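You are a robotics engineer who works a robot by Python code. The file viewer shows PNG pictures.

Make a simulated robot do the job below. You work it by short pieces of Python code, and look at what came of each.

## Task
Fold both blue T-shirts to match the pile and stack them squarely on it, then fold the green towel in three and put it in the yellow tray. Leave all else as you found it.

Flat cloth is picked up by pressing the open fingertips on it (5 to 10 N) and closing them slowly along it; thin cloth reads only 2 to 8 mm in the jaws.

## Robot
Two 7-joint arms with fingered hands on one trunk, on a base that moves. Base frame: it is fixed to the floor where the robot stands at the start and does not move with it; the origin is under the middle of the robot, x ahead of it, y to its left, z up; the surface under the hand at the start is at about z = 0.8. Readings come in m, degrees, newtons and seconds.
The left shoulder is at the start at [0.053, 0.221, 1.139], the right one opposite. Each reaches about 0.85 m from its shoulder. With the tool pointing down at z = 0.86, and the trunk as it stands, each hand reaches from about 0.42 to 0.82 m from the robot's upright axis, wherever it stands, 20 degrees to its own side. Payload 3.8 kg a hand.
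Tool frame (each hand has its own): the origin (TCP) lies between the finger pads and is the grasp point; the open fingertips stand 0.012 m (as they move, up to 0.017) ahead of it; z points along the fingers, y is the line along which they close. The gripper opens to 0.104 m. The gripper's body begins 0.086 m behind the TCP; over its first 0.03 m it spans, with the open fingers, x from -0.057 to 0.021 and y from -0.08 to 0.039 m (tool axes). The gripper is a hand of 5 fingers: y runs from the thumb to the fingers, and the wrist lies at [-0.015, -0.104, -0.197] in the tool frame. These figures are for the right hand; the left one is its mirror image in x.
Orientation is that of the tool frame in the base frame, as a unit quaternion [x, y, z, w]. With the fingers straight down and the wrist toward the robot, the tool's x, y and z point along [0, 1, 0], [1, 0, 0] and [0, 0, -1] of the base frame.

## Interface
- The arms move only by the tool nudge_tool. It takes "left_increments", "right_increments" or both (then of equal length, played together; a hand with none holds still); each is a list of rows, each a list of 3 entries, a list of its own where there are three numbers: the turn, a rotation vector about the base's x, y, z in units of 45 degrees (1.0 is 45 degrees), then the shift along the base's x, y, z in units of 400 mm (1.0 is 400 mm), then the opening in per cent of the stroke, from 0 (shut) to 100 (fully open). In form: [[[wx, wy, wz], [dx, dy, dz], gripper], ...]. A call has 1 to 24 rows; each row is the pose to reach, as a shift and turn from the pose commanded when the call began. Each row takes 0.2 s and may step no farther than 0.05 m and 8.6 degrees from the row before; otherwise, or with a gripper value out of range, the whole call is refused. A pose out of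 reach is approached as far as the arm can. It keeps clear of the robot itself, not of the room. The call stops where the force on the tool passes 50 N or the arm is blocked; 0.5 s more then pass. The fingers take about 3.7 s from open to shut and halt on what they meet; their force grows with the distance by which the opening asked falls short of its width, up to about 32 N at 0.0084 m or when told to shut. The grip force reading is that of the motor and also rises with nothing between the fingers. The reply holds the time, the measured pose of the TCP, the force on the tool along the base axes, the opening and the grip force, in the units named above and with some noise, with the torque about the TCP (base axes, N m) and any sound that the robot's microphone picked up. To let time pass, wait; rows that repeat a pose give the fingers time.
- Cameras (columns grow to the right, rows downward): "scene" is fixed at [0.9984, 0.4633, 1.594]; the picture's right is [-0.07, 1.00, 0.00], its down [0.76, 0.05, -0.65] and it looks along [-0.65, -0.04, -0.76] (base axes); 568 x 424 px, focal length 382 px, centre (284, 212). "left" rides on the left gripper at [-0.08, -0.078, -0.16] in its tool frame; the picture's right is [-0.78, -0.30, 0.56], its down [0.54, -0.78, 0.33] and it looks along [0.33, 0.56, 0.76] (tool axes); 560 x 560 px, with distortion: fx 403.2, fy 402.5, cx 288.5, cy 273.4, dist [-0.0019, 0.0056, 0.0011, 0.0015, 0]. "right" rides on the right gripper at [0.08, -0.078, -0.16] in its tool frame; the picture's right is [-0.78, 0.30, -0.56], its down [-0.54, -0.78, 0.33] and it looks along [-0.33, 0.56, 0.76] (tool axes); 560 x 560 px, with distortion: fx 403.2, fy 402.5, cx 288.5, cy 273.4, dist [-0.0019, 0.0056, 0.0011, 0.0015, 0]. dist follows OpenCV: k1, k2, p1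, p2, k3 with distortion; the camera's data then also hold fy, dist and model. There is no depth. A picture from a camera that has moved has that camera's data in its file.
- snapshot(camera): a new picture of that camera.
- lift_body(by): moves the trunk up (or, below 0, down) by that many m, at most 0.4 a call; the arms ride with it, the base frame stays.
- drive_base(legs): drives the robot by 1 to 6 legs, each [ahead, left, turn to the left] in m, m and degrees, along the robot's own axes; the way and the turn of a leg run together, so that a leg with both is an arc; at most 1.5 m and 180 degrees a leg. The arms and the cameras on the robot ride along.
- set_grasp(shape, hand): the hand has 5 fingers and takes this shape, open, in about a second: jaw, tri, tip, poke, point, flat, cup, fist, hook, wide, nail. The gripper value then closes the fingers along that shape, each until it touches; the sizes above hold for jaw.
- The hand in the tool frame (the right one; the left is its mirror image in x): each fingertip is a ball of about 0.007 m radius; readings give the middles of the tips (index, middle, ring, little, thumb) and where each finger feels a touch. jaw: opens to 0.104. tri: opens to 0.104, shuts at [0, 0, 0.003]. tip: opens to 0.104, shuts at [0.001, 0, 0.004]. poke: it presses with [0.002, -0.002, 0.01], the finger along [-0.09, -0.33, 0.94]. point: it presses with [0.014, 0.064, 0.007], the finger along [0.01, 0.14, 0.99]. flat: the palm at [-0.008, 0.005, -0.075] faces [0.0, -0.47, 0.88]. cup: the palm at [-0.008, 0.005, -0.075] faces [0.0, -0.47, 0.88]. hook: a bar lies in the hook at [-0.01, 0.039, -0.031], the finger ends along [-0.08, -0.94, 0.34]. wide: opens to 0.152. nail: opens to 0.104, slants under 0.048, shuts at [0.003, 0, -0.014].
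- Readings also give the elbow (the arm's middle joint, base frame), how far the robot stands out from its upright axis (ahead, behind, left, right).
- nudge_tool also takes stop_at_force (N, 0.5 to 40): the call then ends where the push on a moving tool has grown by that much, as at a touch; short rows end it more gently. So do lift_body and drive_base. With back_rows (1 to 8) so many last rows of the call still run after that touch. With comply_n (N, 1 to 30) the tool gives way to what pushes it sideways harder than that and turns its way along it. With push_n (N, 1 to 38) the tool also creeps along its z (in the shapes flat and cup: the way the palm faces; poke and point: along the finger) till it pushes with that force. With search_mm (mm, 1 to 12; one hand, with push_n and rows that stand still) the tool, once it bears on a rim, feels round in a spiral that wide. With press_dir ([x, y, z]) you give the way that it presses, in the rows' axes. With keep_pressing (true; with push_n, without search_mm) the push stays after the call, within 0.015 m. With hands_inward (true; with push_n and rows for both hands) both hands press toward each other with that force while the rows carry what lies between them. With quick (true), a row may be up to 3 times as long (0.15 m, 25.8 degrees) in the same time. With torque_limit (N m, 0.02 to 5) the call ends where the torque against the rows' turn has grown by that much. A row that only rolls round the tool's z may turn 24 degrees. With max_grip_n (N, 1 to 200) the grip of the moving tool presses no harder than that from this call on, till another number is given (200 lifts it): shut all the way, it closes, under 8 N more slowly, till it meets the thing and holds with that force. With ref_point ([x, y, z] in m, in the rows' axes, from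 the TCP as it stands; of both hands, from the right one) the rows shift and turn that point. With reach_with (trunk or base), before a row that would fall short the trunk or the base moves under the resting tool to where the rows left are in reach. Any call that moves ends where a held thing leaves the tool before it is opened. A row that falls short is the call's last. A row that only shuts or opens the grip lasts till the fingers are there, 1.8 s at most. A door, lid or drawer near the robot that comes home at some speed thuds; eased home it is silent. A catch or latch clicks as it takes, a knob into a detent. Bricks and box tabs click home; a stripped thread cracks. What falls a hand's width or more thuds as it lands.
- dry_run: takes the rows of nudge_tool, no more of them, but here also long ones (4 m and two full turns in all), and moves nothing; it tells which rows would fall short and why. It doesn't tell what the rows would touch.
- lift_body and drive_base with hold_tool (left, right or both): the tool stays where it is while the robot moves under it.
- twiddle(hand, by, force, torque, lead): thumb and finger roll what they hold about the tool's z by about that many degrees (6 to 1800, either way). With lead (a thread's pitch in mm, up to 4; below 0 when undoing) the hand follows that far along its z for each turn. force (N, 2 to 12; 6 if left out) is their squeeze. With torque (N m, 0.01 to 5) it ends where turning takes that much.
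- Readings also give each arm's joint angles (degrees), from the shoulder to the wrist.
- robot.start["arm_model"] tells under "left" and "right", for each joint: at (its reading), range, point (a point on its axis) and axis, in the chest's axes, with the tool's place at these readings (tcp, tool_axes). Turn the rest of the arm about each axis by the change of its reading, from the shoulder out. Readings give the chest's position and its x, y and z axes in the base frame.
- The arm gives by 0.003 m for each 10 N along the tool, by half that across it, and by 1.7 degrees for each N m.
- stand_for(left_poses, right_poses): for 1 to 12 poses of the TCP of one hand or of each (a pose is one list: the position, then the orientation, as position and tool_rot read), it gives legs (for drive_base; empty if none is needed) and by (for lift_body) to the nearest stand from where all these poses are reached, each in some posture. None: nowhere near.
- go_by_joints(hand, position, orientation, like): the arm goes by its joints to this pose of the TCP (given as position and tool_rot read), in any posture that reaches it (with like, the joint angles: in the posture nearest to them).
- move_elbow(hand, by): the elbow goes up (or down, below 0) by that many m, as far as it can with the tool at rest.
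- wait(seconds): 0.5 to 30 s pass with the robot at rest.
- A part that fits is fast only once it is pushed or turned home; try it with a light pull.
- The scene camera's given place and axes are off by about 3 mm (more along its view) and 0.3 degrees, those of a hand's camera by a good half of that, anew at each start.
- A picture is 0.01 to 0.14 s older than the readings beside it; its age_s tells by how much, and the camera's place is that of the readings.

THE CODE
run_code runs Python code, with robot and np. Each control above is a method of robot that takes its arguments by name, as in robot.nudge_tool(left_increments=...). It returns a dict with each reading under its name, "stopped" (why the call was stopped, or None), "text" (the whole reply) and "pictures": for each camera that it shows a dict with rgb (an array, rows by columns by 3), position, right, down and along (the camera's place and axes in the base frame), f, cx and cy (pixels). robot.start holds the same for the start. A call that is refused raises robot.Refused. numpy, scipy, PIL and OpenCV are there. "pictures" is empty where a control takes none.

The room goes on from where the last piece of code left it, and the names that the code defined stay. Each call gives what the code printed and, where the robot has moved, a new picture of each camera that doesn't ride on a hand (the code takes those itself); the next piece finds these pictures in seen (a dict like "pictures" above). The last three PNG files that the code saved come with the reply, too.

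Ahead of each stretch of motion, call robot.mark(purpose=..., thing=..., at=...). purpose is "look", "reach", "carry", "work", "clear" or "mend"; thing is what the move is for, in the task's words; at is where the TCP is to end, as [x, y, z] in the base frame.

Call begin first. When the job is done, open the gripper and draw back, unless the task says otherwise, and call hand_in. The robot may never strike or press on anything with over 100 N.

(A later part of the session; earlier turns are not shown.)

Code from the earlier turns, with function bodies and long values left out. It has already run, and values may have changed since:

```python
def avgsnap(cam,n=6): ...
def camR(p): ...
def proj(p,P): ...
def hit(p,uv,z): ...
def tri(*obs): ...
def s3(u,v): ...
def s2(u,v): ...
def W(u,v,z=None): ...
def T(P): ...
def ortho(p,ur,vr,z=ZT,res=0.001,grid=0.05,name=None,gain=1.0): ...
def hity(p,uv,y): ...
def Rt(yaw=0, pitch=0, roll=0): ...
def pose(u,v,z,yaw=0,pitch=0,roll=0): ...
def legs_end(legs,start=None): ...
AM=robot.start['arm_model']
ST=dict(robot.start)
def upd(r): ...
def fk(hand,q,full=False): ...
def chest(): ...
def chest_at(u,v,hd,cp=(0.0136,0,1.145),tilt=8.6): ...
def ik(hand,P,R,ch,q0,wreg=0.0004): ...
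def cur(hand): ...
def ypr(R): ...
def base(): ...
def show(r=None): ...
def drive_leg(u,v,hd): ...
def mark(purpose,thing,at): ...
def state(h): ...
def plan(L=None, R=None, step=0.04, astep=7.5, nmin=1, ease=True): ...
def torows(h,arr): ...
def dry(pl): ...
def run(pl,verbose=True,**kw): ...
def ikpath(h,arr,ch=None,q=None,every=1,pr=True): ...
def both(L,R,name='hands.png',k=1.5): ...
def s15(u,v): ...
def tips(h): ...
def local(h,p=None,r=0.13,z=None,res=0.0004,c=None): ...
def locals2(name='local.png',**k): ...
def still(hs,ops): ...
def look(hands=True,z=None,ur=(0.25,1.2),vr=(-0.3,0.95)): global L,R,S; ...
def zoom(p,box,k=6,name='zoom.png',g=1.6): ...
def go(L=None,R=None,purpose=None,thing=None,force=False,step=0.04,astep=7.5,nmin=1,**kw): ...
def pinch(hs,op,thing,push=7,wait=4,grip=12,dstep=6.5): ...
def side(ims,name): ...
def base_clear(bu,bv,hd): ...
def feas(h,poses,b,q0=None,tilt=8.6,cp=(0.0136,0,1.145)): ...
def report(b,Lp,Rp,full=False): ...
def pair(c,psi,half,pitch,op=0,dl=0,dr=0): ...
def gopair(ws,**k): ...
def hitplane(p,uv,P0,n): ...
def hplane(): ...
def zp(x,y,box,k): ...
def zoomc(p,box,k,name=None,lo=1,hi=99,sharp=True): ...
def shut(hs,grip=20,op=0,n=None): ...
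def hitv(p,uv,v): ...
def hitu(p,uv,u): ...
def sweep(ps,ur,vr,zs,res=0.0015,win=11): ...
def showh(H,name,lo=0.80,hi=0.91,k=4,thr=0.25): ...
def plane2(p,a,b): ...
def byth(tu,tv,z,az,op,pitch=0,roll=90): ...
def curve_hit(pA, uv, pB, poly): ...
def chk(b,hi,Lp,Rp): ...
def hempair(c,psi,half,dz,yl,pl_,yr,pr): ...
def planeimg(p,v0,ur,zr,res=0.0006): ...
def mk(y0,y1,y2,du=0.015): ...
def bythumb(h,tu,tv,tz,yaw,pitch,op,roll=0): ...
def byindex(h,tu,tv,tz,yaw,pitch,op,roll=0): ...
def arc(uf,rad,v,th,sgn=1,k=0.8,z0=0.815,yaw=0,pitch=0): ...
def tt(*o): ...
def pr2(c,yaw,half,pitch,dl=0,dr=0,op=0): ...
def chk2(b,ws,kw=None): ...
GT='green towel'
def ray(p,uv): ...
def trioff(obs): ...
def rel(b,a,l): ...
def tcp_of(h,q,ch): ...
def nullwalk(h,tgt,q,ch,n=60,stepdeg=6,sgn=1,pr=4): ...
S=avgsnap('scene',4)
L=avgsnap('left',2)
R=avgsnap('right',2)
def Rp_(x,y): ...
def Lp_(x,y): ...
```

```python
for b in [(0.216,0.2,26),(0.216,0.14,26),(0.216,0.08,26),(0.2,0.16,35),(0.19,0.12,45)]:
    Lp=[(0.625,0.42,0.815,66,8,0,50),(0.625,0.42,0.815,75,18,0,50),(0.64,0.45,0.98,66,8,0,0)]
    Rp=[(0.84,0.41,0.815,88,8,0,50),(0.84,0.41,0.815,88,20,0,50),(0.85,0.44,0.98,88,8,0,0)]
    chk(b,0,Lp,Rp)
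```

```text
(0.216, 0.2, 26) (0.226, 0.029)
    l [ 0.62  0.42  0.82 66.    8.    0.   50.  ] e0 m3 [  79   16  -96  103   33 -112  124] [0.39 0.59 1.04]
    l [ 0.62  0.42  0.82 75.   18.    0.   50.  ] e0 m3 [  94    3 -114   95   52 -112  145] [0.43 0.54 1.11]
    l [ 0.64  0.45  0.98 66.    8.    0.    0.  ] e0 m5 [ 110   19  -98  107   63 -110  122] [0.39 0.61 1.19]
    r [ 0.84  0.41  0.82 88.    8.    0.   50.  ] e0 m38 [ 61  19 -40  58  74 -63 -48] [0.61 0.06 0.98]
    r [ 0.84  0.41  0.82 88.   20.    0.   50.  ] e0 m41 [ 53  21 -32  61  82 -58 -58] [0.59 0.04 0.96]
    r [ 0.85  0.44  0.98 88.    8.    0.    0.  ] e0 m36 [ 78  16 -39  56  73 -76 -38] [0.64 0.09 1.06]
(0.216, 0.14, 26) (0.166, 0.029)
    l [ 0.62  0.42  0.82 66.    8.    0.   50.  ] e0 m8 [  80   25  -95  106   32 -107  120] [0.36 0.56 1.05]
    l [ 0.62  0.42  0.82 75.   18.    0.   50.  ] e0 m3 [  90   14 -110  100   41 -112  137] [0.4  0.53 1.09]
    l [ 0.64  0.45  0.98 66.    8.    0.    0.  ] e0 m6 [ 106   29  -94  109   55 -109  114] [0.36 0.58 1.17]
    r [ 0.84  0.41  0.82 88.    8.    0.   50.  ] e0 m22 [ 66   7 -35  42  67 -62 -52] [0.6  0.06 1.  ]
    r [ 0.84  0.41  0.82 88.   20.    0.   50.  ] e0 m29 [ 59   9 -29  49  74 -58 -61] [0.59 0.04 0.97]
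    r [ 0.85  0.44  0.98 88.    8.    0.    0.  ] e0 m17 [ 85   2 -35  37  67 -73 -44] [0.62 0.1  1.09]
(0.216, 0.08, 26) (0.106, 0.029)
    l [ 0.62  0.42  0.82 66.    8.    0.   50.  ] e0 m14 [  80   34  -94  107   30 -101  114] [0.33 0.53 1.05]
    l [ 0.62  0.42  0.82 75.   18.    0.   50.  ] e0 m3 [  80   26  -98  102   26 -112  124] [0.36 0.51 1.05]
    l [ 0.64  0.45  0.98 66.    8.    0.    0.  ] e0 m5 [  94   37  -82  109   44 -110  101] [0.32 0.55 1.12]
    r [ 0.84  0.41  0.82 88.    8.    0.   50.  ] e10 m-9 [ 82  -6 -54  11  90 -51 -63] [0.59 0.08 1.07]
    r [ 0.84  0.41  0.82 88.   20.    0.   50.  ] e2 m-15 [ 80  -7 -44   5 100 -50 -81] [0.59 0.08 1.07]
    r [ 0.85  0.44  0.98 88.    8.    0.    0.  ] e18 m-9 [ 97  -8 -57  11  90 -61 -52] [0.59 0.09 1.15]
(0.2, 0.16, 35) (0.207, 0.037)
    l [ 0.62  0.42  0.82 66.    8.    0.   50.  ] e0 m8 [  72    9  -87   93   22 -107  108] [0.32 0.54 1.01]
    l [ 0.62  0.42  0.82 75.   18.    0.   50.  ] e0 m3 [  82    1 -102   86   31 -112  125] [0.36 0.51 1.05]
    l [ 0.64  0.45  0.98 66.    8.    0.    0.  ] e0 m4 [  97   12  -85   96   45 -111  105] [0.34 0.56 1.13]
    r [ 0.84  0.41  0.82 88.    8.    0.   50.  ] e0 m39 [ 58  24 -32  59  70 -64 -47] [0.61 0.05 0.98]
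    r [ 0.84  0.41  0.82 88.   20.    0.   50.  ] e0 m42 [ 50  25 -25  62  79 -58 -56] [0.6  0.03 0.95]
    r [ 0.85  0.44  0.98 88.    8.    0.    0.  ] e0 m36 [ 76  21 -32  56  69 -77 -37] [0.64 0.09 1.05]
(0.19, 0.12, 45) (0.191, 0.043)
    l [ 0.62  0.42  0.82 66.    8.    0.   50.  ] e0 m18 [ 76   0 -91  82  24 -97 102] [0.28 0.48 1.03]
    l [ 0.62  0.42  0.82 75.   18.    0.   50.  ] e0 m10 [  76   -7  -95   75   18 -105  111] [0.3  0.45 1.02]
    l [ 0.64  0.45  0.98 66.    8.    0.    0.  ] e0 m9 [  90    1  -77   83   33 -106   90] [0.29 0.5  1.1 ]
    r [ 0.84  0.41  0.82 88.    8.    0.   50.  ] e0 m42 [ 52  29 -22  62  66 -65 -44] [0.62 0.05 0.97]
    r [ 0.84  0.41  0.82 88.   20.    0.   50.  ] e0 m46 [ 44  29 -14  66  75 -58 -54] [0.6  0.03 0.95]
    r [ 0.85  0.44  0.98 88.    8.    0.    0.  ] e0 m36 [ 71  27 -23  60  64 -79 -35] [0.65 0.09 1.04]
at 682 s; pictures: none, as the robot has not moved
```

```python
for b in [(0.2,0.0,0),(0.216,0.05,0),(0.216,0.05,10),(0.216,0.1,10),(0.216,0.1,0),(0.24,0.06,0),(0.216,0.14,-10)]:
    Lp=[(0.97,0.05,0.97,-24,25,0,0),(0.93,0.05,0.89,-24,15,0,0),(0.88,0.05,0.83,-24,0,0,0)]
    Rp=[(0.97,-0.165,0.97,-2,25,0,0),(0.93,-0.165,0.89,-2,15,0,0),(0.88,-0.165,0.83,-2,0,0,0)]
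    chk(b,0,Lp,Rp)
```

```text
(0.2, 0.0, 0) (-0.002, 0.09)
    l [  0.97   0.05   0.97 -24.    25.     0.     0.  ] e0 m39 [ 86  22 -73  59  56 -34  21] [0.53 0.3  1.09]
    l [  0.93   0.05   0.89 -24.    15.     0.     0.  ] e0 m43 [ 82  23 -77  63  55 -40  23] [0.52 0.31 1.07]
    l [  0.88   0.05   0.83 -24.     0.     0.     0.  ] e0 m42 [ 81  21 -79  62  61 -51  22] [0.52 0.3  1.06]
    r [ 0.97 -0.16  0.97 -2.   25.    0.    0.  ] e0 m32 [ 60   9 -21  70   3 -58  21] [ 0.5  -0.26  0.98]
    r [ 0.93 -0.16  0.89 -2.   15.    0.    0.  ] e0 m33 [ 53  10 -21  73   6 -63  21] [ 0.48 -0.26  0.95]
    r [ 0.88 -0.16  0.83 -2.    0.    0.    0.  ] e0 m33 [ 51  10 -21  72  10 -74  19] [ 0.47 -0.26  0.94]
(0.216, 0.05, 0) (0.039, 0.074)
    l [  0.97   0.05   0.97 -24.    25.     0.     0.  ] e0 m41 [ 85  18 -72  62  46 -38  29] [0.55 0.33 1.08]
    l [  0.93   0.05   0.89 -24.    15.     0.     0.  ] e0 m41 [ 81  18 -75  65  47 -43  31] [0.54 0.34 1.06]
    l [  0.88   0.05   0.83 -24.     0.     0.     0.  ] e0 m39 [ 79  16 -77  64  54 -54  28] [0.54 0.32 1.05]
    r [ 0.97 -0.16  0.97 -2.   25.    0.    0.  ] e0 m37 [ 56  14 -16  77   8 -59  16] [ 0.5  -0.23  0.97]
    r [ 0.93 -0.16  0.89 -2.   15.    0.    0.  ] e0 m38 [ 49  15 -16  79  10 -65  16] [ 0.47 -0.24  0.94]
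    r [ 0.88 -0.16  0.83 -2.    0.    0.    0.  ] e0 m38 [ 46  15 -16  78  14 -76  15] [ 0.47 -0.24  0.93]
(0.216, 0.05, 10) (0.048, 0.053)
    l [  0.97   0.05   0.97 -24.    25.     0.     0.  ] e0 m21 [ 91  -2 -80  41  62 -30  17] [0.52 0.29 1.11]
    l [  0.93   0.05   0.89 -24.    15.     0.     0.  ] e0 m23 [ 87   0 -84  46  60 -36  21] [0.52 0.3  1.08]
    l [  0.88   0.05   0.83 -24.     0.     0.     0.  ] e0 m20 [ 84  -3 -85  44  65 -48  18] [0.51 0.28 1.07]
    r [ 0.97 -0.16  0.97 -2.   25.    0.    0.  ] e0 m47 [ 46  24  -6  88  10 -64  17] [ 0.51 -0.24  0.94]
    r [ 0.93 -0.16  0.89 -2.   15.    0.    0.  ] e0 m47 [ 39  24  -6  91  12 -68  17] [ 0.48 -0.25  0.92]
    r [ 0.88 -0.16  0.83 -2.    0.    0.    0.  ] e0 m36 [ 36  24  -6  90  16 -79  16] [ 0.47 -0.25  0.91]
(0.216, 0.1, 10) (0.098, 0.053)
    l [  0.97   0.05   0.97 -24.    25.     0.     0.  ] e0 m9 [ 93 -13 -83  29  66 -28  16] [0.52 0.28 1.11]
    l [  0.93   0.05   0.89 -24.    15.     0.     0.  ] e0 m13 [ 88 -10 -87  36  63 -34  22] [0.52 0.29 1.09]
    l [  0.88   0.05   0.83 -24.     0.     0.     0.  ] e0 m9 [ 85 -14 -87  31  68 -46  17] [0.51 0.27 1.08]
    r [ 0.97 -0.16  0.97 -2.   25.    0.    0.  ] e0 m51 [ 45  28  -2  87  16 -62  12] [ 0.5  -0.21  0.95]
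    r [ 0.93 -0.16  0.89 -2.   15.    0.    0.  ] e0 m49 [ 37  28  -1  89  17 -66  12] [ 0.48 -0.22  0.93]
    r [ 0.88 -0.16  0.83 -2.    0.    0.    0.  ] e0 m38 [ 34  28  -2  88  21 -77  12] [ 0.47 -0.22  0.92]
(0.216, 0.1, 0) (0.087, 0.074)
    l [  0.97   0.05   0.97 -24.    25.     0.     0.  ] e0 m33 [ 87  10 -75  56  44 -38  34] [0.56 0.34 1.09]
    l [  0.93   0.05   0.89 -24.    15.     0.     0.  ] e0 m33 [ 83  10 -78  59  45 -43  34] [0.55 0.34 1.06]
    l [  0.88   0.05   0.83 -24.     0.     0.     0.  ] e0 m30 [ 81   7 -79  56  53 -54  30] [0.55 0.33 1.05]
    r [ 0.97 -0.16  0.97 -2.   25.    0.    0.  ] e0 m41 [ 55  18 -13  76  14 -58  11] [ 0.49 -0.2   0.97]
    r [ 0.93 -0.16  0.89 -2.   15.    0.    0.  ] e0 m42 [ 48  19 -13  78  15 -63  11] [ 0.47 -0.21  0.94]
    r [ 0.88 -0.16  0.83 -2.    0.    0.    0.  ] e0 m41 [ 46  19 -13  77  18 -74  10] [ 0.46 -0.21  0.94]
(0.24, 0.06, 0) (0.043, 0.05)
    l [  0.97   0.05   0.97 -24.    25.     0.     0.  ] e0 m43 [ 82  20 -69  70  40 -42  34] [0.57 0.35 1.07]
    l [  0.93   0.05   0.89 -24.    15.     0.     0.  ] e0 m43 [ 78  20 -73  73  41 -47  35] [0.56 0.35 1.05]
    l [  0.88   0.05   0.83 -24.     0.     0.     0.  ] e0 m41 [ 76  18 -75  71  49 -58  32] [0.56 0.34 1.04]
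    r [ 0.97 -0.16  0.97 -2.   25.    0.    0.  ] e0 m38 [ 51  15 -14  84   9 -62  15] [ 0.51 -0.23  0.95]
    r [ 0.93 -0.16  0.89 -2.   15.    0.    0.  ] e0 m39 [ 44  16 -14  87  10 -67  15] [ 0.48 -0.24  0.93]
    r [ 0.88 -0.16  0.83 -2.    0.    0.    0.  ] e0 m37 [ 42  17 -14  86  14 -78  15] [ 0.47 -0.24  0.92]
(0.216, 0.14, -10) (0.121, 0.053)
    l [  0.97   0.05   0.97 -24.    25.     0.     0.  ] e0 m44 [ 83  21 -70  67  34 -44  42] [0.59 0.38 1.07]
    l [  0.93   0.05   0.89 -24.    15.     0.     0.  ] e0 m44 [ 79  21 -73  69  37 -49  42] [0.58 0.38 1.05]
    l [  0.88   0.05   0.83 -24.     0.     0.     0.  ] e0 m40 [ 77  17 -74  66  46 -59  38] [0.58 0.36 1.04]
    r [ 0.97 -0.16  0.97 -2.   25.    0.    0.  ] e0 m33 [ 66  10 -20  59  19 -50   5] [ 0.48 -0.17  1.01]
    r [ 0.93 -0.16  0.89 -2.   15.    0.    0.  ] e0 m35 [ 59  12 -21  62  20 -56   5] [ 0.46 -0.18  0.98]
    r [ 0.88 -0.16  0.83 -2.    0.    0.    0.  ] e0 m35 [ 57  12 -22  61  22 -68   5] [ 0.45 -0.18  0.97]
at 682 s; pictures: none, as the robot has not moved
```

```python
def stackclr(h,q,ch):
    c,Rc=ch;pts=fk(h,q,True)[2];el=T(Rc@pts[3]+c);wr=T(Rc@pts[5]+c);best=9
    for t in np.linspace(0,1,15):
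        p=el+(wr-el)*t;rad=0.06 if t<0.15 else 0.04
        d=np.maximum(np.maximum(np.array([0.42,-0.24,0])-p,p-np.array([0.80,0.085,0.90])),0)
        best=min(best,np.linalg.norm(d)-rad)
    return best
def simseq(steps,pr=True):
    q={h:np.array(ST[h+'_joint angles'],float) for h in('left','right')}
    for nm,b,l,r in steps:
        ch=chest_at(*b,cp=(0.0136,0,1.145),tilt=8.6);s='%-6s'%nm
        for h,a in(('left',l),('right',r)):
            q[h],e,ea,el=ik(h,W(*a[:3]),Rt(*a[3:6]),ch,q[h]);rg=np.array(AM[h]['range'])
            m=np.minimum(q[h]-rg[:,0],rg[:,1]-q[h]);m[3]=min(q[h][3]-20,rg[3,1]-q[h][3])
            s+=' | %s e%.0f m%.0f(j%d) el%s clr%.2f'%(h[0],(e+ea*.003)*1000,m.min(),m.argmin()+1,T(el).round(2),stackclr(h,q[h],ch))
        if pr: print(s,base_clear(*b) if nm in('drv','turn') else '')
def gp(h,u,vi,yaw,op,dz=0.012,zt=0.8035):
    hh=0.008+0.052*op/100;p=np.degrees(np.arcsin(dz/(2*hh)))
    t=T(Rt(yaw,p,0)@np.array([0,hh,0.003]))
    return (u-t[0],vi-t[1],zt+dz-t[2],yaw,p,0,op)
def seq(B1,B2,yl=68):
    b0=np.array(base());l0=state('left');r0=state('right');st=[]
    for t in np.linspace(0,1,6)[1:]: st.append(('drv',tuple(b0+(np.array(B1)-b0)*t),l0,r0))
    gl=gp('left',0.636,0.437,yl,42);gr=gp('right',0.843,0.43,88,42)
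    for y in np.linspace(-68,yl,5)[1:]: st.append(('yaw',B1,(0.625,0.40,0.89,y,5,0,42),r0))
    st.append(('open',B1,gl,gr));st.append(('shut',B1,gp('left',0.636,0.437,yl,12),gp('right',0.843,0.43,88,12)))
    rot=B1[2]-B2[2];a=np.radians(rot);d=np.array([0.86-B2[0],-0.058-B2[1]]);c=np.array(B1[:2])+np.array([[np.cos(a),-np.sin(a)],[np.sin(a),np.cos(a)]])@d
    for t in (0.33,0.66,1):
        cc=np.array([0.735,0.42])*(1-t)+c*t
        st.append(('lift',B1)+pr2((cc[0],cc[1],0.81+0.25*t),90+(rot-90)*t,0.107,22,yl-90,-2))
    st.append(('turn',B2)+pr2((0.86,-0.058,1.06),0,0.107,22,yl-90,-2))
    for u,z,p in((0.92,1.02,25),(0.965,0.95,25),(0.93,0.88,12),(0.88,0.83,0)):
        st.append(('lay',B2)+pr2((u,-0.058,z),0,0.107,p,yl-90,-2))
    print(B1,B2,c);simseq(st)
seq((0.185,0.17,42),(0.2,0.14,-8))
```

```text
(0.185, 0.17, 42) (0.2, 0.14, -8) [0.76091662 0.54831739]
drv    | l e0 m16(j2) el[0.42 0.77 1.07] clr0.41 | r e0 m28(j6) el[0.56 0.14 1.  ] clr0.06 (np.float64(0.103), np.float64(0.038))
drv    | l e0 m24(j2) el[0.39 0.74 1.07] clr0.41 | r e0 m30(j6) el[0.58 0.11 1.  ] clr0.04 (np.float64(0.166), np.float64(0.04))
drv    | l e0 m29(j2) el[0.34 0.7  1.06] clr0.41 | r e0 m32(j6) el[0.6  0.08 0.99] clr0.03 (np.float64(0.235), np.float64(0.042))
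drv    | l e0 m32(j2) el[0.31 0.64 1.06] clr0.41 | r e0 m33(j6) el[0.62 0.06 0.99] clr0.03 (np.float64(0.302), np.float64(0.045))
drv    | l e0 m31(j2) el[0.28 0.57 1.07] clr0.41 | r e0 m35(j6) el[0.63 0.05 1.  ] clr0.04 (np.float64(0.234), np.float64(0.049))
yaw    | l e0 m42(j2) el[0.23 0.6  1.04] clr0.39 | r e0 m35(j6) el[0.63 0.05 1.  ] clr0.04 
yaw    | l e0 m40(j2) el[0.23 0.58 1.01] clr0.33 | r e0 m35(j6) el[0.63 0.05 1.  ] clr0.04 
yaw    | l e0 m21(j6) el[0.27 0.55 1.  ] clr0.27 | r e0 m35(j6) el[0.63 0.05 1.  ] clr0.04 
yaw    | l e0 m3(j6) el[0.32 0.5  1.04] clr0.23 | r e0 m35(j6) el[0.63 0.05 1.  ] clr0.04 
open   | l e0 m9(j6) el[0.31 0.5  1.01] clr0.18 | r e0 m48(j4) el[0.6  0.04 0.96] clr-0.00 
shut   | l e0 m7(j6) el[0.31 0.48 1.01] clr0.15 | r e0 m46(j4) el[0.58 0.05 0.94] clr-0.02 
lift   | l e0 m18(j6) el[0.28 0.57 1.06] clr0.26 | r e0 m53(j2) el[0.59 0.05 0.94] clr-0.02 
lift   | l e0 m34(j6) el[0.23 0.61 1.1 ] clr0.39 | r e0 m50(j2) el[0.6  0.08 0.96] clr-0.00 
lift   | l e0 m50(j2) el[0.21 0.63 1.13] clr0.52 | r e0 m38(j6) el[0.61 0.13 0.99] clr0.04 
turn   | l e0 m50(j2) el[0.57 0.42 1.13] clr0.27 | r e0 m38(j6) el[ 0.44 -0.22  0.99] clr0.03 (np.float64(0.126), np.float64(0.073))
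lay    | l e0 m46(j2) el[0.57 0.4  1.12] clr0.22 | r e0 m40(j2) el[ 0.45 -0.2   1.  ] clr0.04 
lay    | l e0 m38(j4) el[0.57 0.36 1.09] clr0.15 | r e0 m35(j2) el[ 0.47 -0.17  1.  ] clr0.04 
lay    | l e0 m35(j4) el[0.57 0.35 1.08] clr0.11 | r e0 m35(j4) el[ 0.46 -0.17  0.99] clr0.03 
lay    | l e0 m35(j2) el[0.57 0.34 1.06] clr0.09 | r e0 m37(j2) el[ 0.45 -0.18  0.98] clr0.02
at 682 s; pictures: none, as the robot has not moved
```

```python
seq((0.13,0.2,38),(0.19,0.14,-8))
seq((0.12,0.24,42),(0.19,0.14,-10))
```

```text
(0.13, 0.2, 38) (0.19, 0.14, -8) [0.73785039 0.54441531]
drv    | l e0 m15(j2) el[0.42 0.77 1.07] clr0.41 | r e0 m27(j6) el[0.55 0.15 1.  ] clr0.07 (np.float64(0.106), np.float64(0.05))
drv    | l e0 m21(j2) el[0.38 0.73 1.07] clr0.41 | r e0 m28(j6) el[0.56 0.13 1.  ] clr0.05 (np.float64(0.17), np.float64(0.063))
drv    | l e0 m25(j2) el[0.34 0.69 1.07] clr0.41 | r e0 m30(j6) el[0.57 0.11 1.  ] clr0.04 (np.float64(0.237), np.float64(0.077))
drv    | l e0 m26(j2) el[0.3  0.63 1.07] clr0.41 | r e0 m32(j6) el[0.58 0.1  1.01] clr0.05 (np.float64(0.307), np.float64(0.091))
drv    | l e0 m24(j2) el[0.28 0.56 1.07] clr0.41 | r e0 m34(j4) el[0.58 0.09 1.03] clr0.07 (np.float64(0.261), np.float64(0.105))
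yaw    | l e0 m36(j2) el[0.23 0.6  1.04] clr0.39 | r e0 m34(j4) el[0.58 0.09 1.03] clr0.07 
yaw    | l e0 m33(j2) el[0.23 0.59 1.02] clr0.33 | r e0 m34(j4) el[0.58 0.09 1.03] clr0.07 
yaw    | l e0 m23(j2) el[0.26 0.55 1.02] clr0.27 | r e0 m34(j4) el[0.58 0.09 1.03] clr0.07 
yaw    | l e0 m5(j6) el[0.3  0.48 1.03] clr0.23 | r e0 m34(j4) el[0.58 0.09 1.03] clr0.07 
open   | l e0 m8(j2) el[0.29 0.47 1.  ] clr0.18 | r e0 m22(j4) el[0.56 0.1  1.  ] clr0.04 
shut   | l e0 m6(j2) el[0.29 0.46 1.  ] clr0.15 | r e0 m20(j4) el[0.55 0.1  0.98] clr0.03 
lift   | l e0 m18(j6) el[0.26 0.56 1.03] clr0.27 | r e0 m47(j4) el[0.54 0.08 0.96] clr0.00 
lift   | l e0 m33(j6) el[0.22 0.62 1.07] clr0.39 | r e0 m48(j2) el[0.54 0.09 0.97] clr0.01 
lift   | l e0 m47(j2) el[0.2  0.65 1.11] clr0.53 | r e0 m39(j6) el[0.55 0.13 1.  ] clr0.05 
turn   | l e0 m47(j2) el[0.56 0.4  1.11] clr0.26 | r e0 m39(j6) el[ 0.44 -0.21  1.  ] clr0.04 (np.float64(0.129), np.float64(0.083))
lay    | l e0 m43(j2) el[0.56 0.38 1.09] clr0.22 | r e0 m38(j2) el[ 0.45 -0.19  1.  ] clr0.04 
lay    | l e0 m34(j4) el[0.56 0.35 1.07] clr0.15 | r e0 m32(j4) el[ 0.46 -0.17  1.01] clr0.05 
lay    | l e0 m31(j4) el[0.56 0.33 1.06] clr0.11 | r e0 m29(j4) el[ 0.46 -0.17  1.01] clr0.05 
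lay    | l e0 m32(j2) el[0.55 0.33 1.05] clr0.09 | r e0 m33(j4) el[ 0.45 -0.17  0.99] clr0.03 
(0.12, 0.24, 42) (0.19, 0.14, -10) [0.68851932 0.64606623]
drv    | l e0 m12(j2) el[0.42 0.76 1.07] clr0.41 | r e0 m27(j6) el[0.55 0.16 1.01] clr0.07 (np.float64(0.104), np.float64(0.051))
drv    | l e0 m16(j2) el[0.37 0.73 1.07] clr0.41 | r e0 m28(j6) el[0.56 0.14 1.  ] clr0.06 (np.float64(0.165), np.float64(0.066))
drv    | l e0 m17(j2) el[0.33 0.69 1.07] clr0.41 | r e0 m30(j6) el[0.57 0.12 1.  ] clr0.05 (np.float64(0.228), np.float64(0.081))
drv    | l e0 m16(j2) el[0.3  0.63 1.07] clr0.41 | r e0 m31(j6) el[0.57 0.11 1.01] clr0.05 (np.float64(0.293), np.float64(0.097))
drv    | l e0 m11(j2) el[0.27 0.56 1.08] clr0.41 | r e0 m33(j6) el[0.58 0.1  1.02] clr0.06 (np.float64(0.312), np.float64(0.114))
yaw    | l e0 m24(j2) el[0.23 0.61 1.04] clr0.39 | r e0 m33(j6) el[0.58 0.1  1.02] clr0.06 
yaw    | l e0 m22(j2) el[0.23 0.6  1.03] clr0.33 | r e0 m33(j6) el[0.58 0.1  1.02] clr0.06 
yaw    | l e0 m11(j2) el[0.26 0.55 1.03] clr0.27 | r e0 m33(j6) el[0.58 0.1  1.02] clr0.06 
yaw    | l e24 m3(j2) el[0.29 0.52 1.09] clr0.25 | r e0 m33(j6) el[0.58 0.1  1.02] clr0.06 
open   | l e28 m3(j2) el[0.27 0.5  1.02] clr0.19 | r e0 m31(j4) el[0.56 0.11 0.98] clr0.03 
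shut   | l e36 m3(j2) el[0.26 0.49 0.99] clr0.17 | r e0 m28(j4) el[0.55 0.12 0.97] clr0.02 
lift   | l e0 m17(j6) el[0.24 0.58 1.02] clr0.29 | r e0 m53(j4) el[0.54 0.11 0.96] clr0.00 
lift   | l e0 m30(j6) el[0.19 0.66 1.06] clr0.44 | r e0 m50(j2) el[0.54 0.15 0.97] clr0.03 
lift   | l e0 m47(j6) el[0.14 0.7  1.09] clr0.59 | r e0 m41(j6) el[0.54 0.22 1.  ] clr0.11 
turn   | l e0 m47(j6) el[0.57 0.4  1.09] clr0.26 | r e0 m41(j6) el[ 0.43 -0.21  1.  ] clr0.04 (np.float64(0.129), np.float64(0.079))
lay    | l e0 m45(j2) el[0.57 0.38 1.08] clr0.22 | r e0 m36(j2) el[ 0.45 -0.19  1.01] clr0.05 
lay    | l e0 m38(j4) el[0.56 0.35 1.06] clr0.15 | r e0 m27(j4) el[ 0.46 -0.16  1.03] clr0.07 
lay    | l e0 m35(j4) el[0.56 0.34 1.05] clr0.11 | r e0 m25(j4) el[ 0.46 -0.16  1.02] clr0.06 
lay    | l e0 m35(j2) el[0.56 0.33 1.04] clr0.09 | r e0 m29(j4) el[ 0.45 -0.17  1.  ] clr0.04
at 682 s; pictures: none, as the robot has not moved
```

```python
B1=(0.145,0.175,38)
leg=drive_leg(*B1);print(leg)
mark('reach',GT,tuple(state('right')[:3]))
r=robot.drive_base(legs=[leg],hold_tool='both');upd(r);show(r)
print(base())
```

```text
[-0.25212349761270736, -0.2895678705408151, 13.500000000000007]
stopped: None [('stops so far', 1)]
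t 690.3 base [ 0.153  0.174 38.2  ] trunk [-0.22, 0.237] out [0.74, 0.35, 0.32, 0.42]
left [0.626 0.388 0.9  ] [-67.9   0.3   0. ] F [-0.6 -0.6  0.8] gap 0.051 gf 0.0 q [ 83   6 -74  65  99 -73 -54] el [0.28 0.56 1.07]
right [0.843 0.383 0.901] [84.8  0.1 -0.1] F [-0.  -0.1  0. ] gap 0.0502 gf 0.1 q [ 66  30 -27  57  65 -79 -42] el [0.6  0.08 1.02]
(np.float64(0.1528260533477862), np.float64(0.17403119668076641), 38.199999999999996)
at 690 s; pictures: scene
```

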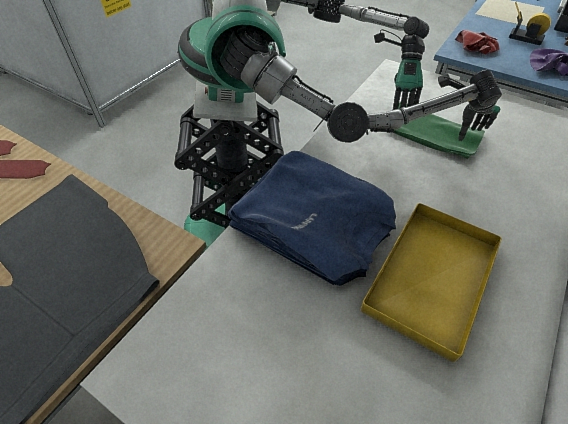

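```python
gl=gp('left',0.636,0.437,68,42);gr=gp('right',0.843,0.43,88,42)
print(np.round(gl,3),np.round(gr,3))
def up(g,dz): g=list(g);g[2]+=dz;return tuple(g)
Lw=[(0.626,0.395,0.895,0,4,0,45),up(gl,0.05)];Rw=[(0.843,0.39,0.885,86,5,0,45),up(gr,0.05)]
pl=plan(L=Lw,R=Rw,astep=8);print(dry(pl))
go(L=Lw,R=Rw,purpose='reach',thing=GT,astep=8)
look(ur=(0.5,1.0),vr=(0.25,0.8))
ortho(L,(0.5,1.0),(0.25,0.8),z=0.812,name='oL.png',gain=1.3)
ortho(R,(0.5,1.0),(0.25,0.8),z=0.812,name='oR.png',gain=1.3)
```

```text
[ 0.625  0.409  0.812 68.    11.6    0.    42.   ] [ 0.842  0.4    0.812 88.    11.6    0.    42.   ]
[('every row is in reach', '')]
stopped: None [('stops so far', 1)]
t 694.6 base [ 0.153  0.174 38.2  ] trunk [-0.22, 0.237] out [0.74, 0.35, 0.32, 0.42]
left [0.624 0.409 0.863] [67.8 11.7 -0.1] F [-0.6 -0.8  1.1] gap 0.0442 gf 0.1 q [  80   -7  -89   78   26 -107  108] el [0.31 0.5  1.05]
right [0.842 0.4   0.862] [87.9 11.2 -0.2] F [0. 0. 0.] gap 0.0436 gf 0.1 q [ 59  28 -21  56  72 -70 -53] el [0.58 0.07 1.  ]
at 695 s; pictures: scene, hands.png, oL.png, oR.png
```

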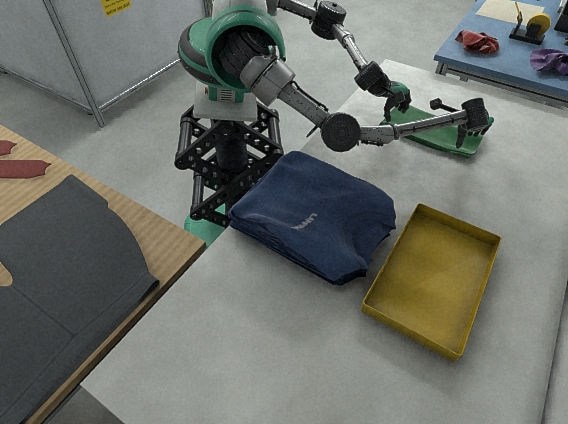

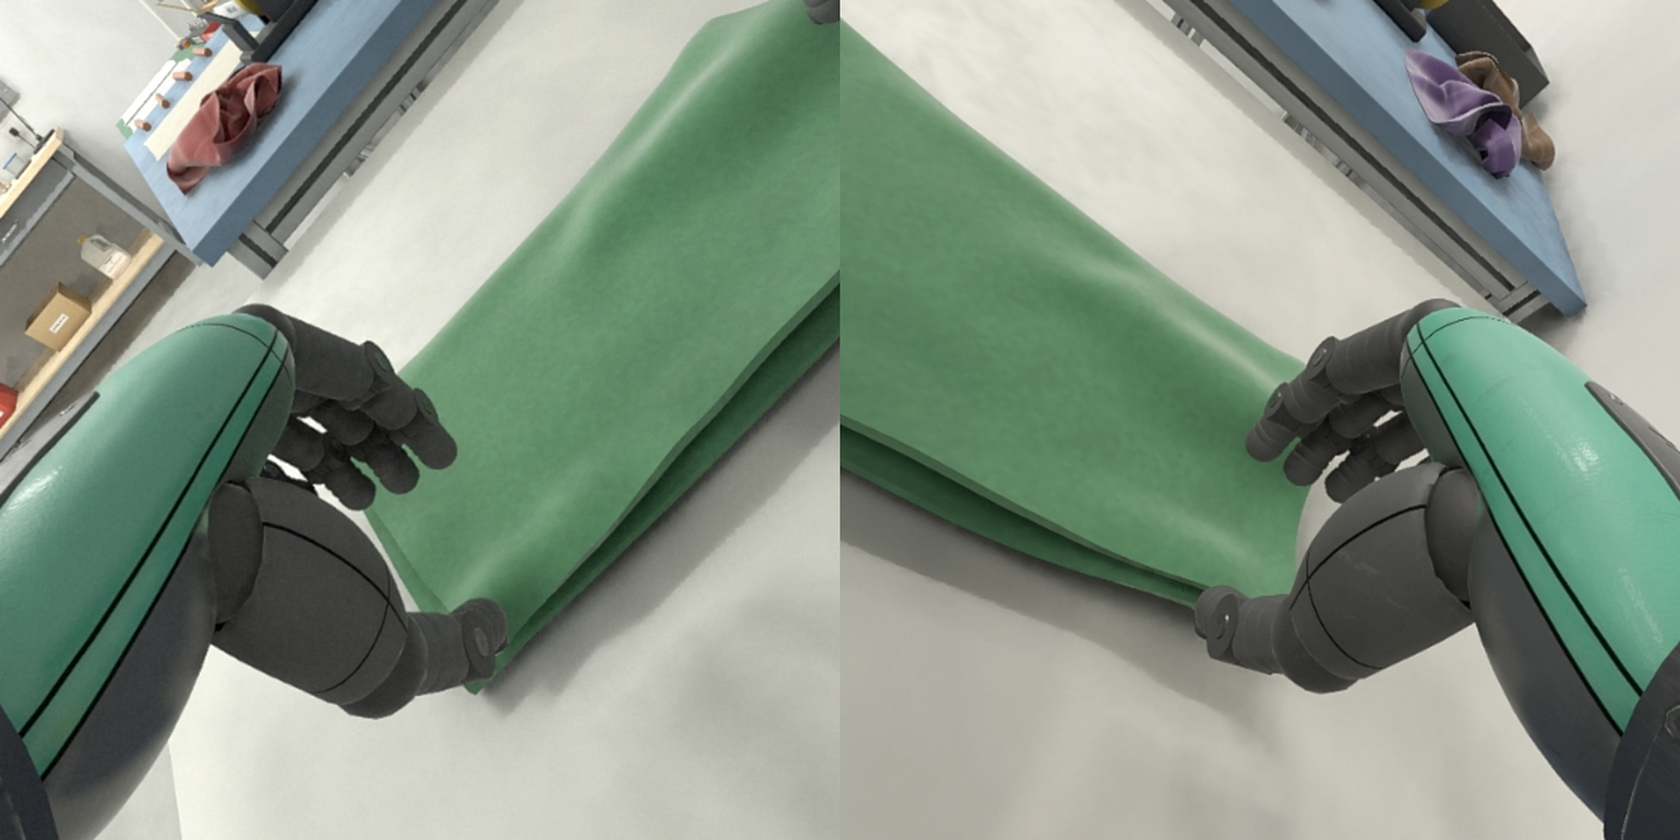

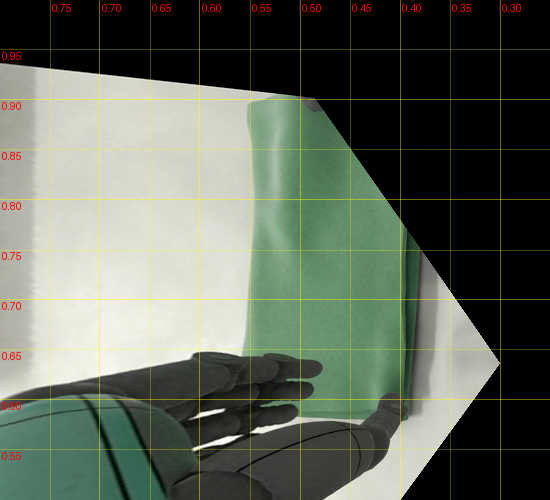

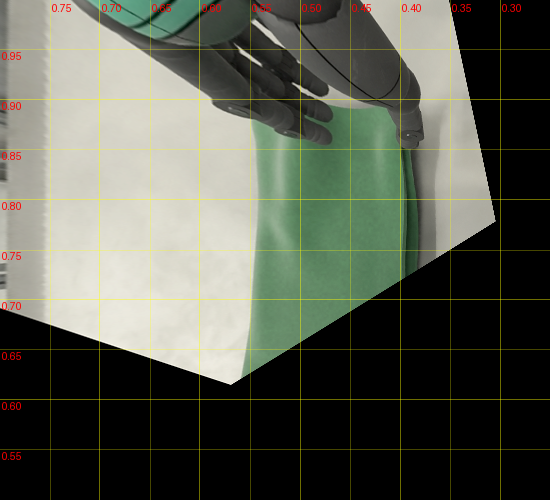

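```python
VL,VR=0.427,0.427
gl=gp('left',0.638,VL,68,42);gr=gp('right',0.843,VR,88,42)
go(L=[up(gl,0.03),up(gl,0.004)],R=[up(gr,0.03),up(gr,0.004)],purpose='reach',thing=GT,step=0.02)
mark('work',GT,gl[:3])
r=upd(robot.nudge_tool(**still(['left','right'],[42]*5),push_n=5));show(r)
print({k:v for k,v in r.items() if 'touch' in k or 'feel' in k})
print(tips('left').round(4));print(tips('right').round(4))
L=avgsnap('left',2);R=avgsnap('right',2);both(L,R)
```

```text
stopped: None [('stops so far', 1)]
t 695.9 base [ 0.153  0.174 38.2  ] trunk [-0.22, 0.237] out [0.74, 0.35, 0.32, 0.43]
left [0.628 0.399 0.816] [68.2 11.6  0. ] F [-0.3 -1.   1.5] gap 0.0442 gf 0.0 q [  76  -10  -92   72   23 -103  110] el [0.31 0.48 1.03]
right [0.842 0.397 0.816] [87.9 11.7  0.2] F [-0.2 -0.   0.4] gap 0.0436 gf 0.1 q [ 57  26 -20  51  73 -66 -59] el [0.58 0.07 0.98]
stopped: None [('left_mean force', [0.87, -0.47, 3.85]), ('left_touch', [None, None, None, None, [-0.0043, -0.0328, 0.012]]), ('right_mean force', [0.42, -0.59, 3.1]), ('right_touch', [None, None, None, None, [0.0045, -0.0349, 0.0129]]), ('stops so far', 1)]
t 697.5 base [ 0.153  0.174 38.2  ] trunk [-0.22, 0.237] out [0.74, 0.35, 0.32, 0.43]
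left [0.628 0.399 0.815] [68.3 11.5 -0.2] F [ 0.3 -0.7  6.9] gap 0.044 gf 0.1 q [  75  -10  -92   71   23 -103  110] el [0.31 0.48 1.03]
right [0.842 0.398 0.813] [87.9 11.6  0. ] F [-0.4 -0.9  4.5] gap 0.0433 gf 0.0 q [ 57  26 -20  50  73 -66 -60] el [0.58 0.08 0.98]
{'left_touch': [None, None, None, None, [-0.0043, -0.0328, 0.012]], 'right_touch': [None, None, None, None, [0.0045, -0.0349, 0.0129]]}
[[0.6439 0.4237 0.8169]
 [0.6279 0.4299 0.8185]
 [0.6123 0.4365 0.8204]
 [0.5991 0.4411 0.8341]
 [0.6176 0.3733 0.8057]]
[[0.837  0.4276 0.8152]
 [0.8545 0.4266 0.8152]
 [0.8705 0.4263 0.8187]
 [0.8867 0.4254 0.8318]
 [0.841  0.3692 0.8045]]
at 698 s; pictures: scene, hands.png
```

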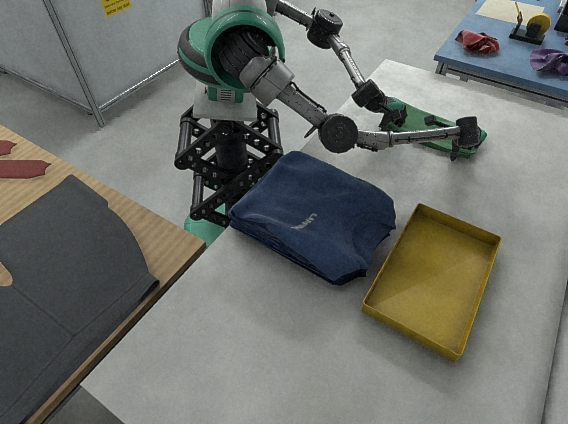

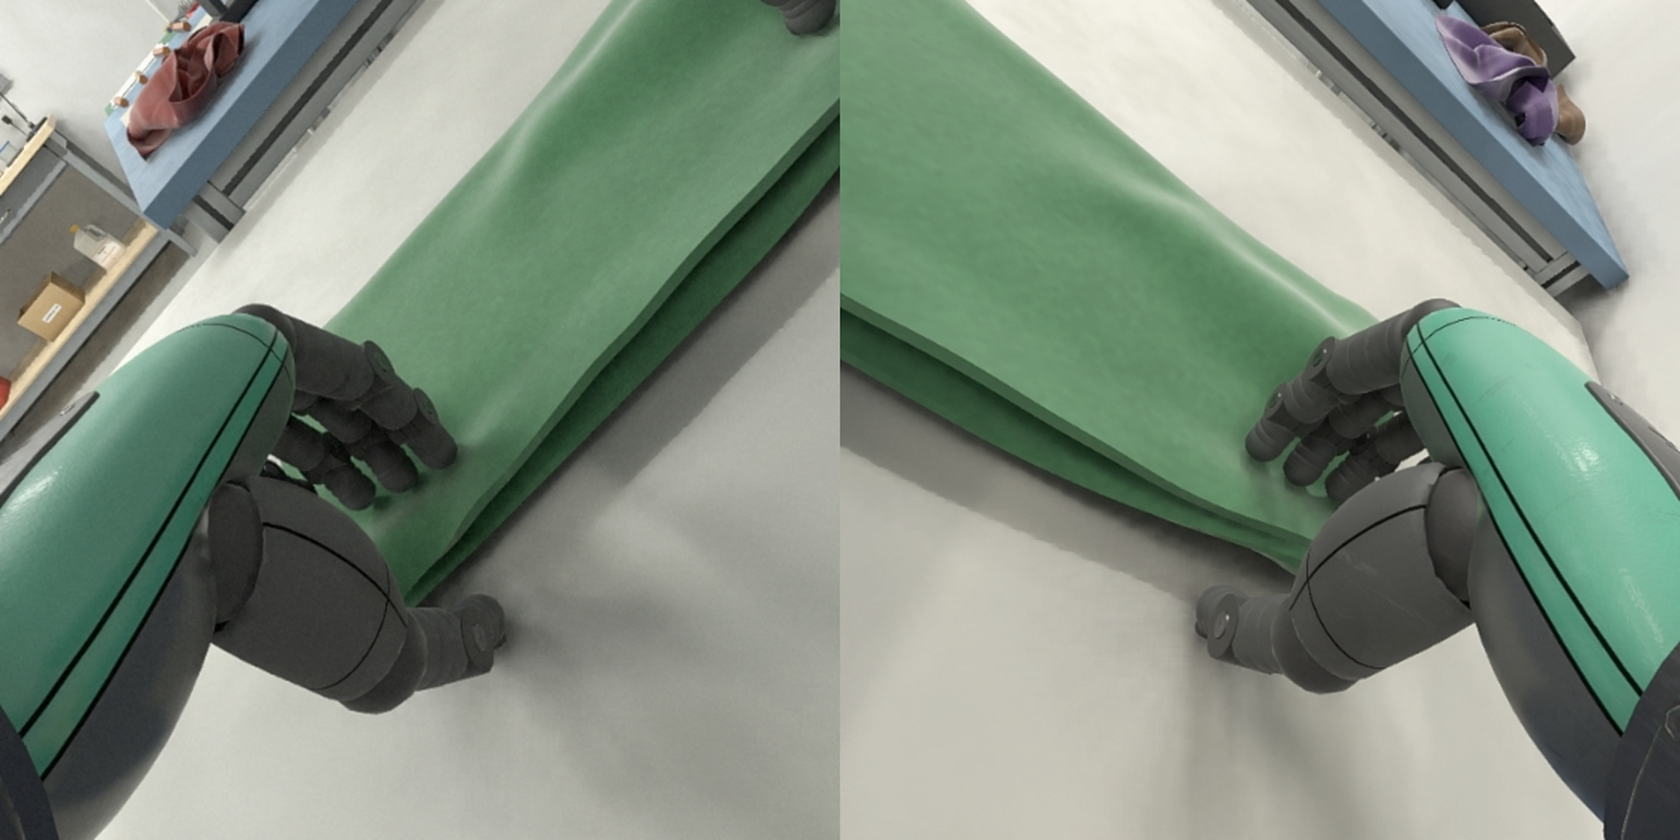

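```python
ops=[37,32,27,22,17,12,6,0,0]
def rowsg(h,u,vi,yaw,zt):
    out=[]
    for i,o in enumerate(ops):
        k=min(i+1,6)/6
        g=list(gp(h,u,vi-0.003*k,yaw,max(o,12),dz=0.0105-0.0015*min(1,k*2),zt=zt));g[6]=o;out.append(g)
    return np.array(out)
pl={'left':rowsg('left',0.638,VL,68,0.8062),'right':rowsg('right',0.843,VR,88,0.8048)}
print(pl['left'].round(4)[[0,2,5]],pl['right'].round(4)[[0,2,5]],dry(pl))
mark('work',GT,tuple(pl['left'][-1][:3]))
r=run(pl,push_n=5,max_grip_n=20)
print(tips('left').round(4));print(tips('right').round(4))
L=avgsnap('left',2);R=avgsnap('right',2);both(L,R)
```

```text
[[ 0.6278  0.4012  0.8141 68.     10.5768  0.     37.    ]
 [ 0.6297  0.4049  0.8136 68.     11.7812  0.     27.    ]
 [ 0.6326  0.4106  0.8135 68.     18.4219  0.     12.    ]] [[ 0.842   0.3992  0.8127 88.     10.5768  0.     37.    ]
 [ 0.8422  0.4033  0.8122 88.     11.7812  0.     27.    ]
 [ 0.8425  0.4096  0.8121 88.     18.4219  0.     12.    ]] [('every row is in reach', '')]
stopped: None [('left_mean force', [0.45, 0.02, 4.97]), ('right_mean force', [0.9, -0.89, 4.9]), ('stops so far', 1)]
t 700.2 base [ 0.153  0.174 38.2  ] trunk [-0.22, 0.237] out [0.74, 0.35, 0.32, 0.44]
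left [0.633 0.411 0.815] [67.6 18.6  0.4] F [-0.3  0.1  5.6] gap 0.0059 gf 19.9 q [  76  -11  -96   70   18 -104  110] el [0.31 0.48 1.03]
right [0.842 0.411 0.81 ] [88.5 18.9 -0.2] F [ 0.  -1.3  5.7] gap 0.0117 gf 20.2 q [ 55  24 -16  48  78 -63 -67] el [0.57 0.08 0.98]
[[0.642  0.4178 0.8136]
 [0.6257 0.4255 0.8143]
 [0.6091 0.4274 0.8156]
 [0.5952 0.4291 0.8285]
 [0.6332 0.4064 0.8118]]
[[0.8361 0.4236 0.8105]
 [0.8531 0.425  0.8102]
 [0.8704 0.4185 0.8114]
 [0.8849 0.4146 0.8249]
 [0.8398 0.4072 0.8087]]
at 700 s; pictures: scene, hands.png
```

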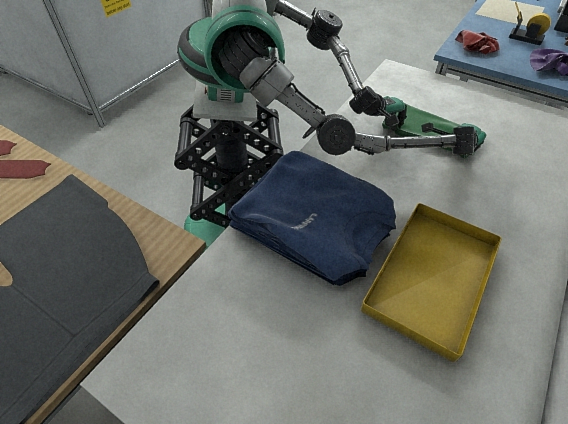

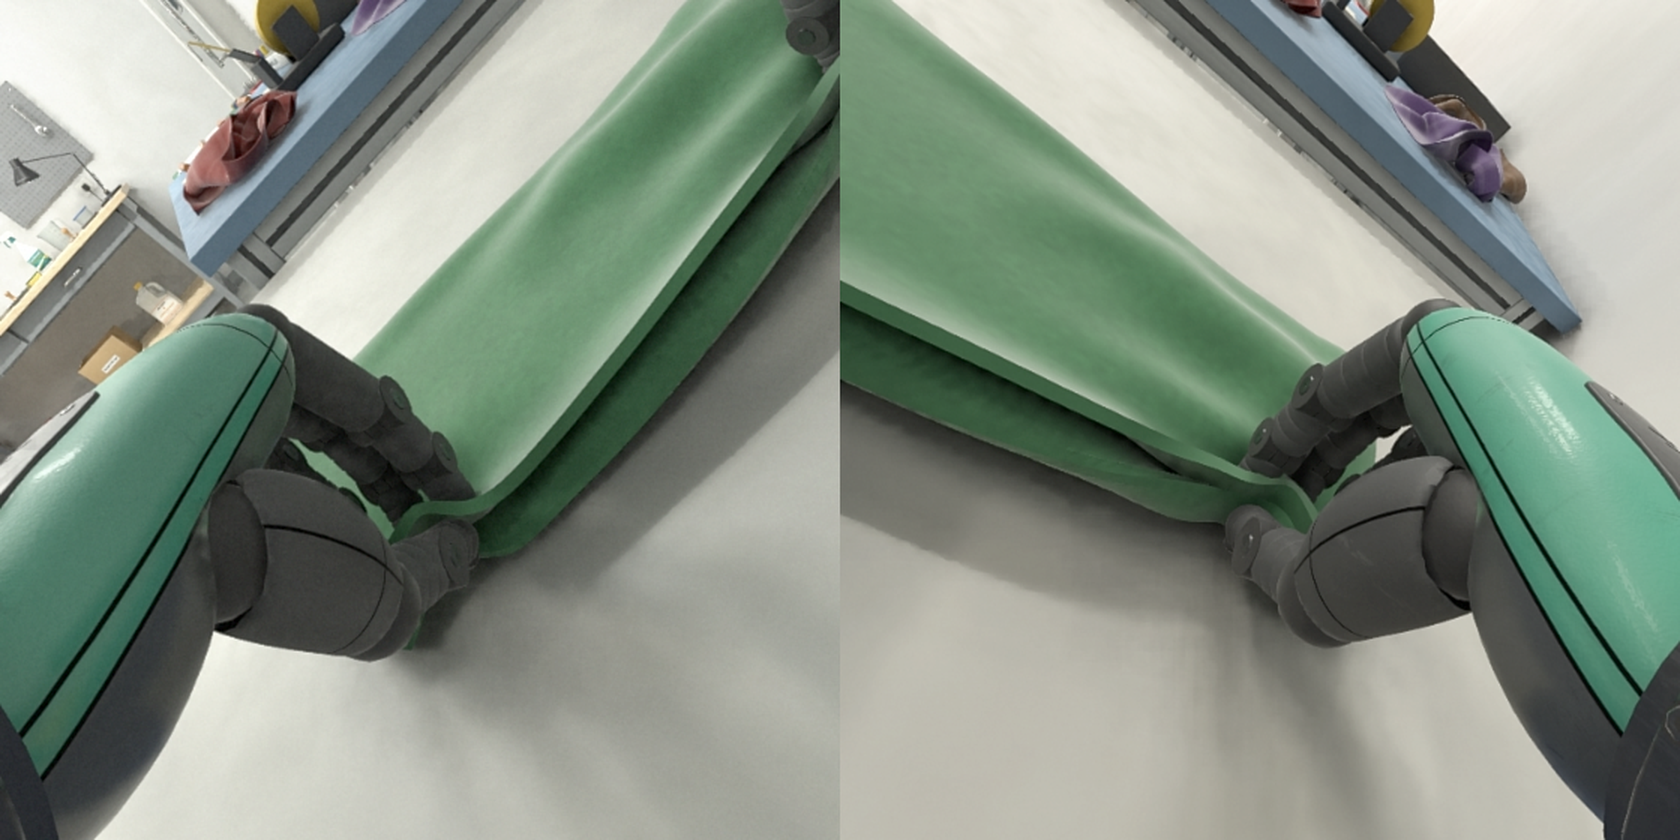

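```python
L=avgsnap('left',6);R=avgsnap('right',6)
zoomc(L,(230,270,400,450),6,'zl.png');zoomc(R,(180,260,350,420),6,'zr.png')
```

```text
at 700 s; pictures: zl.png, zr.png
```

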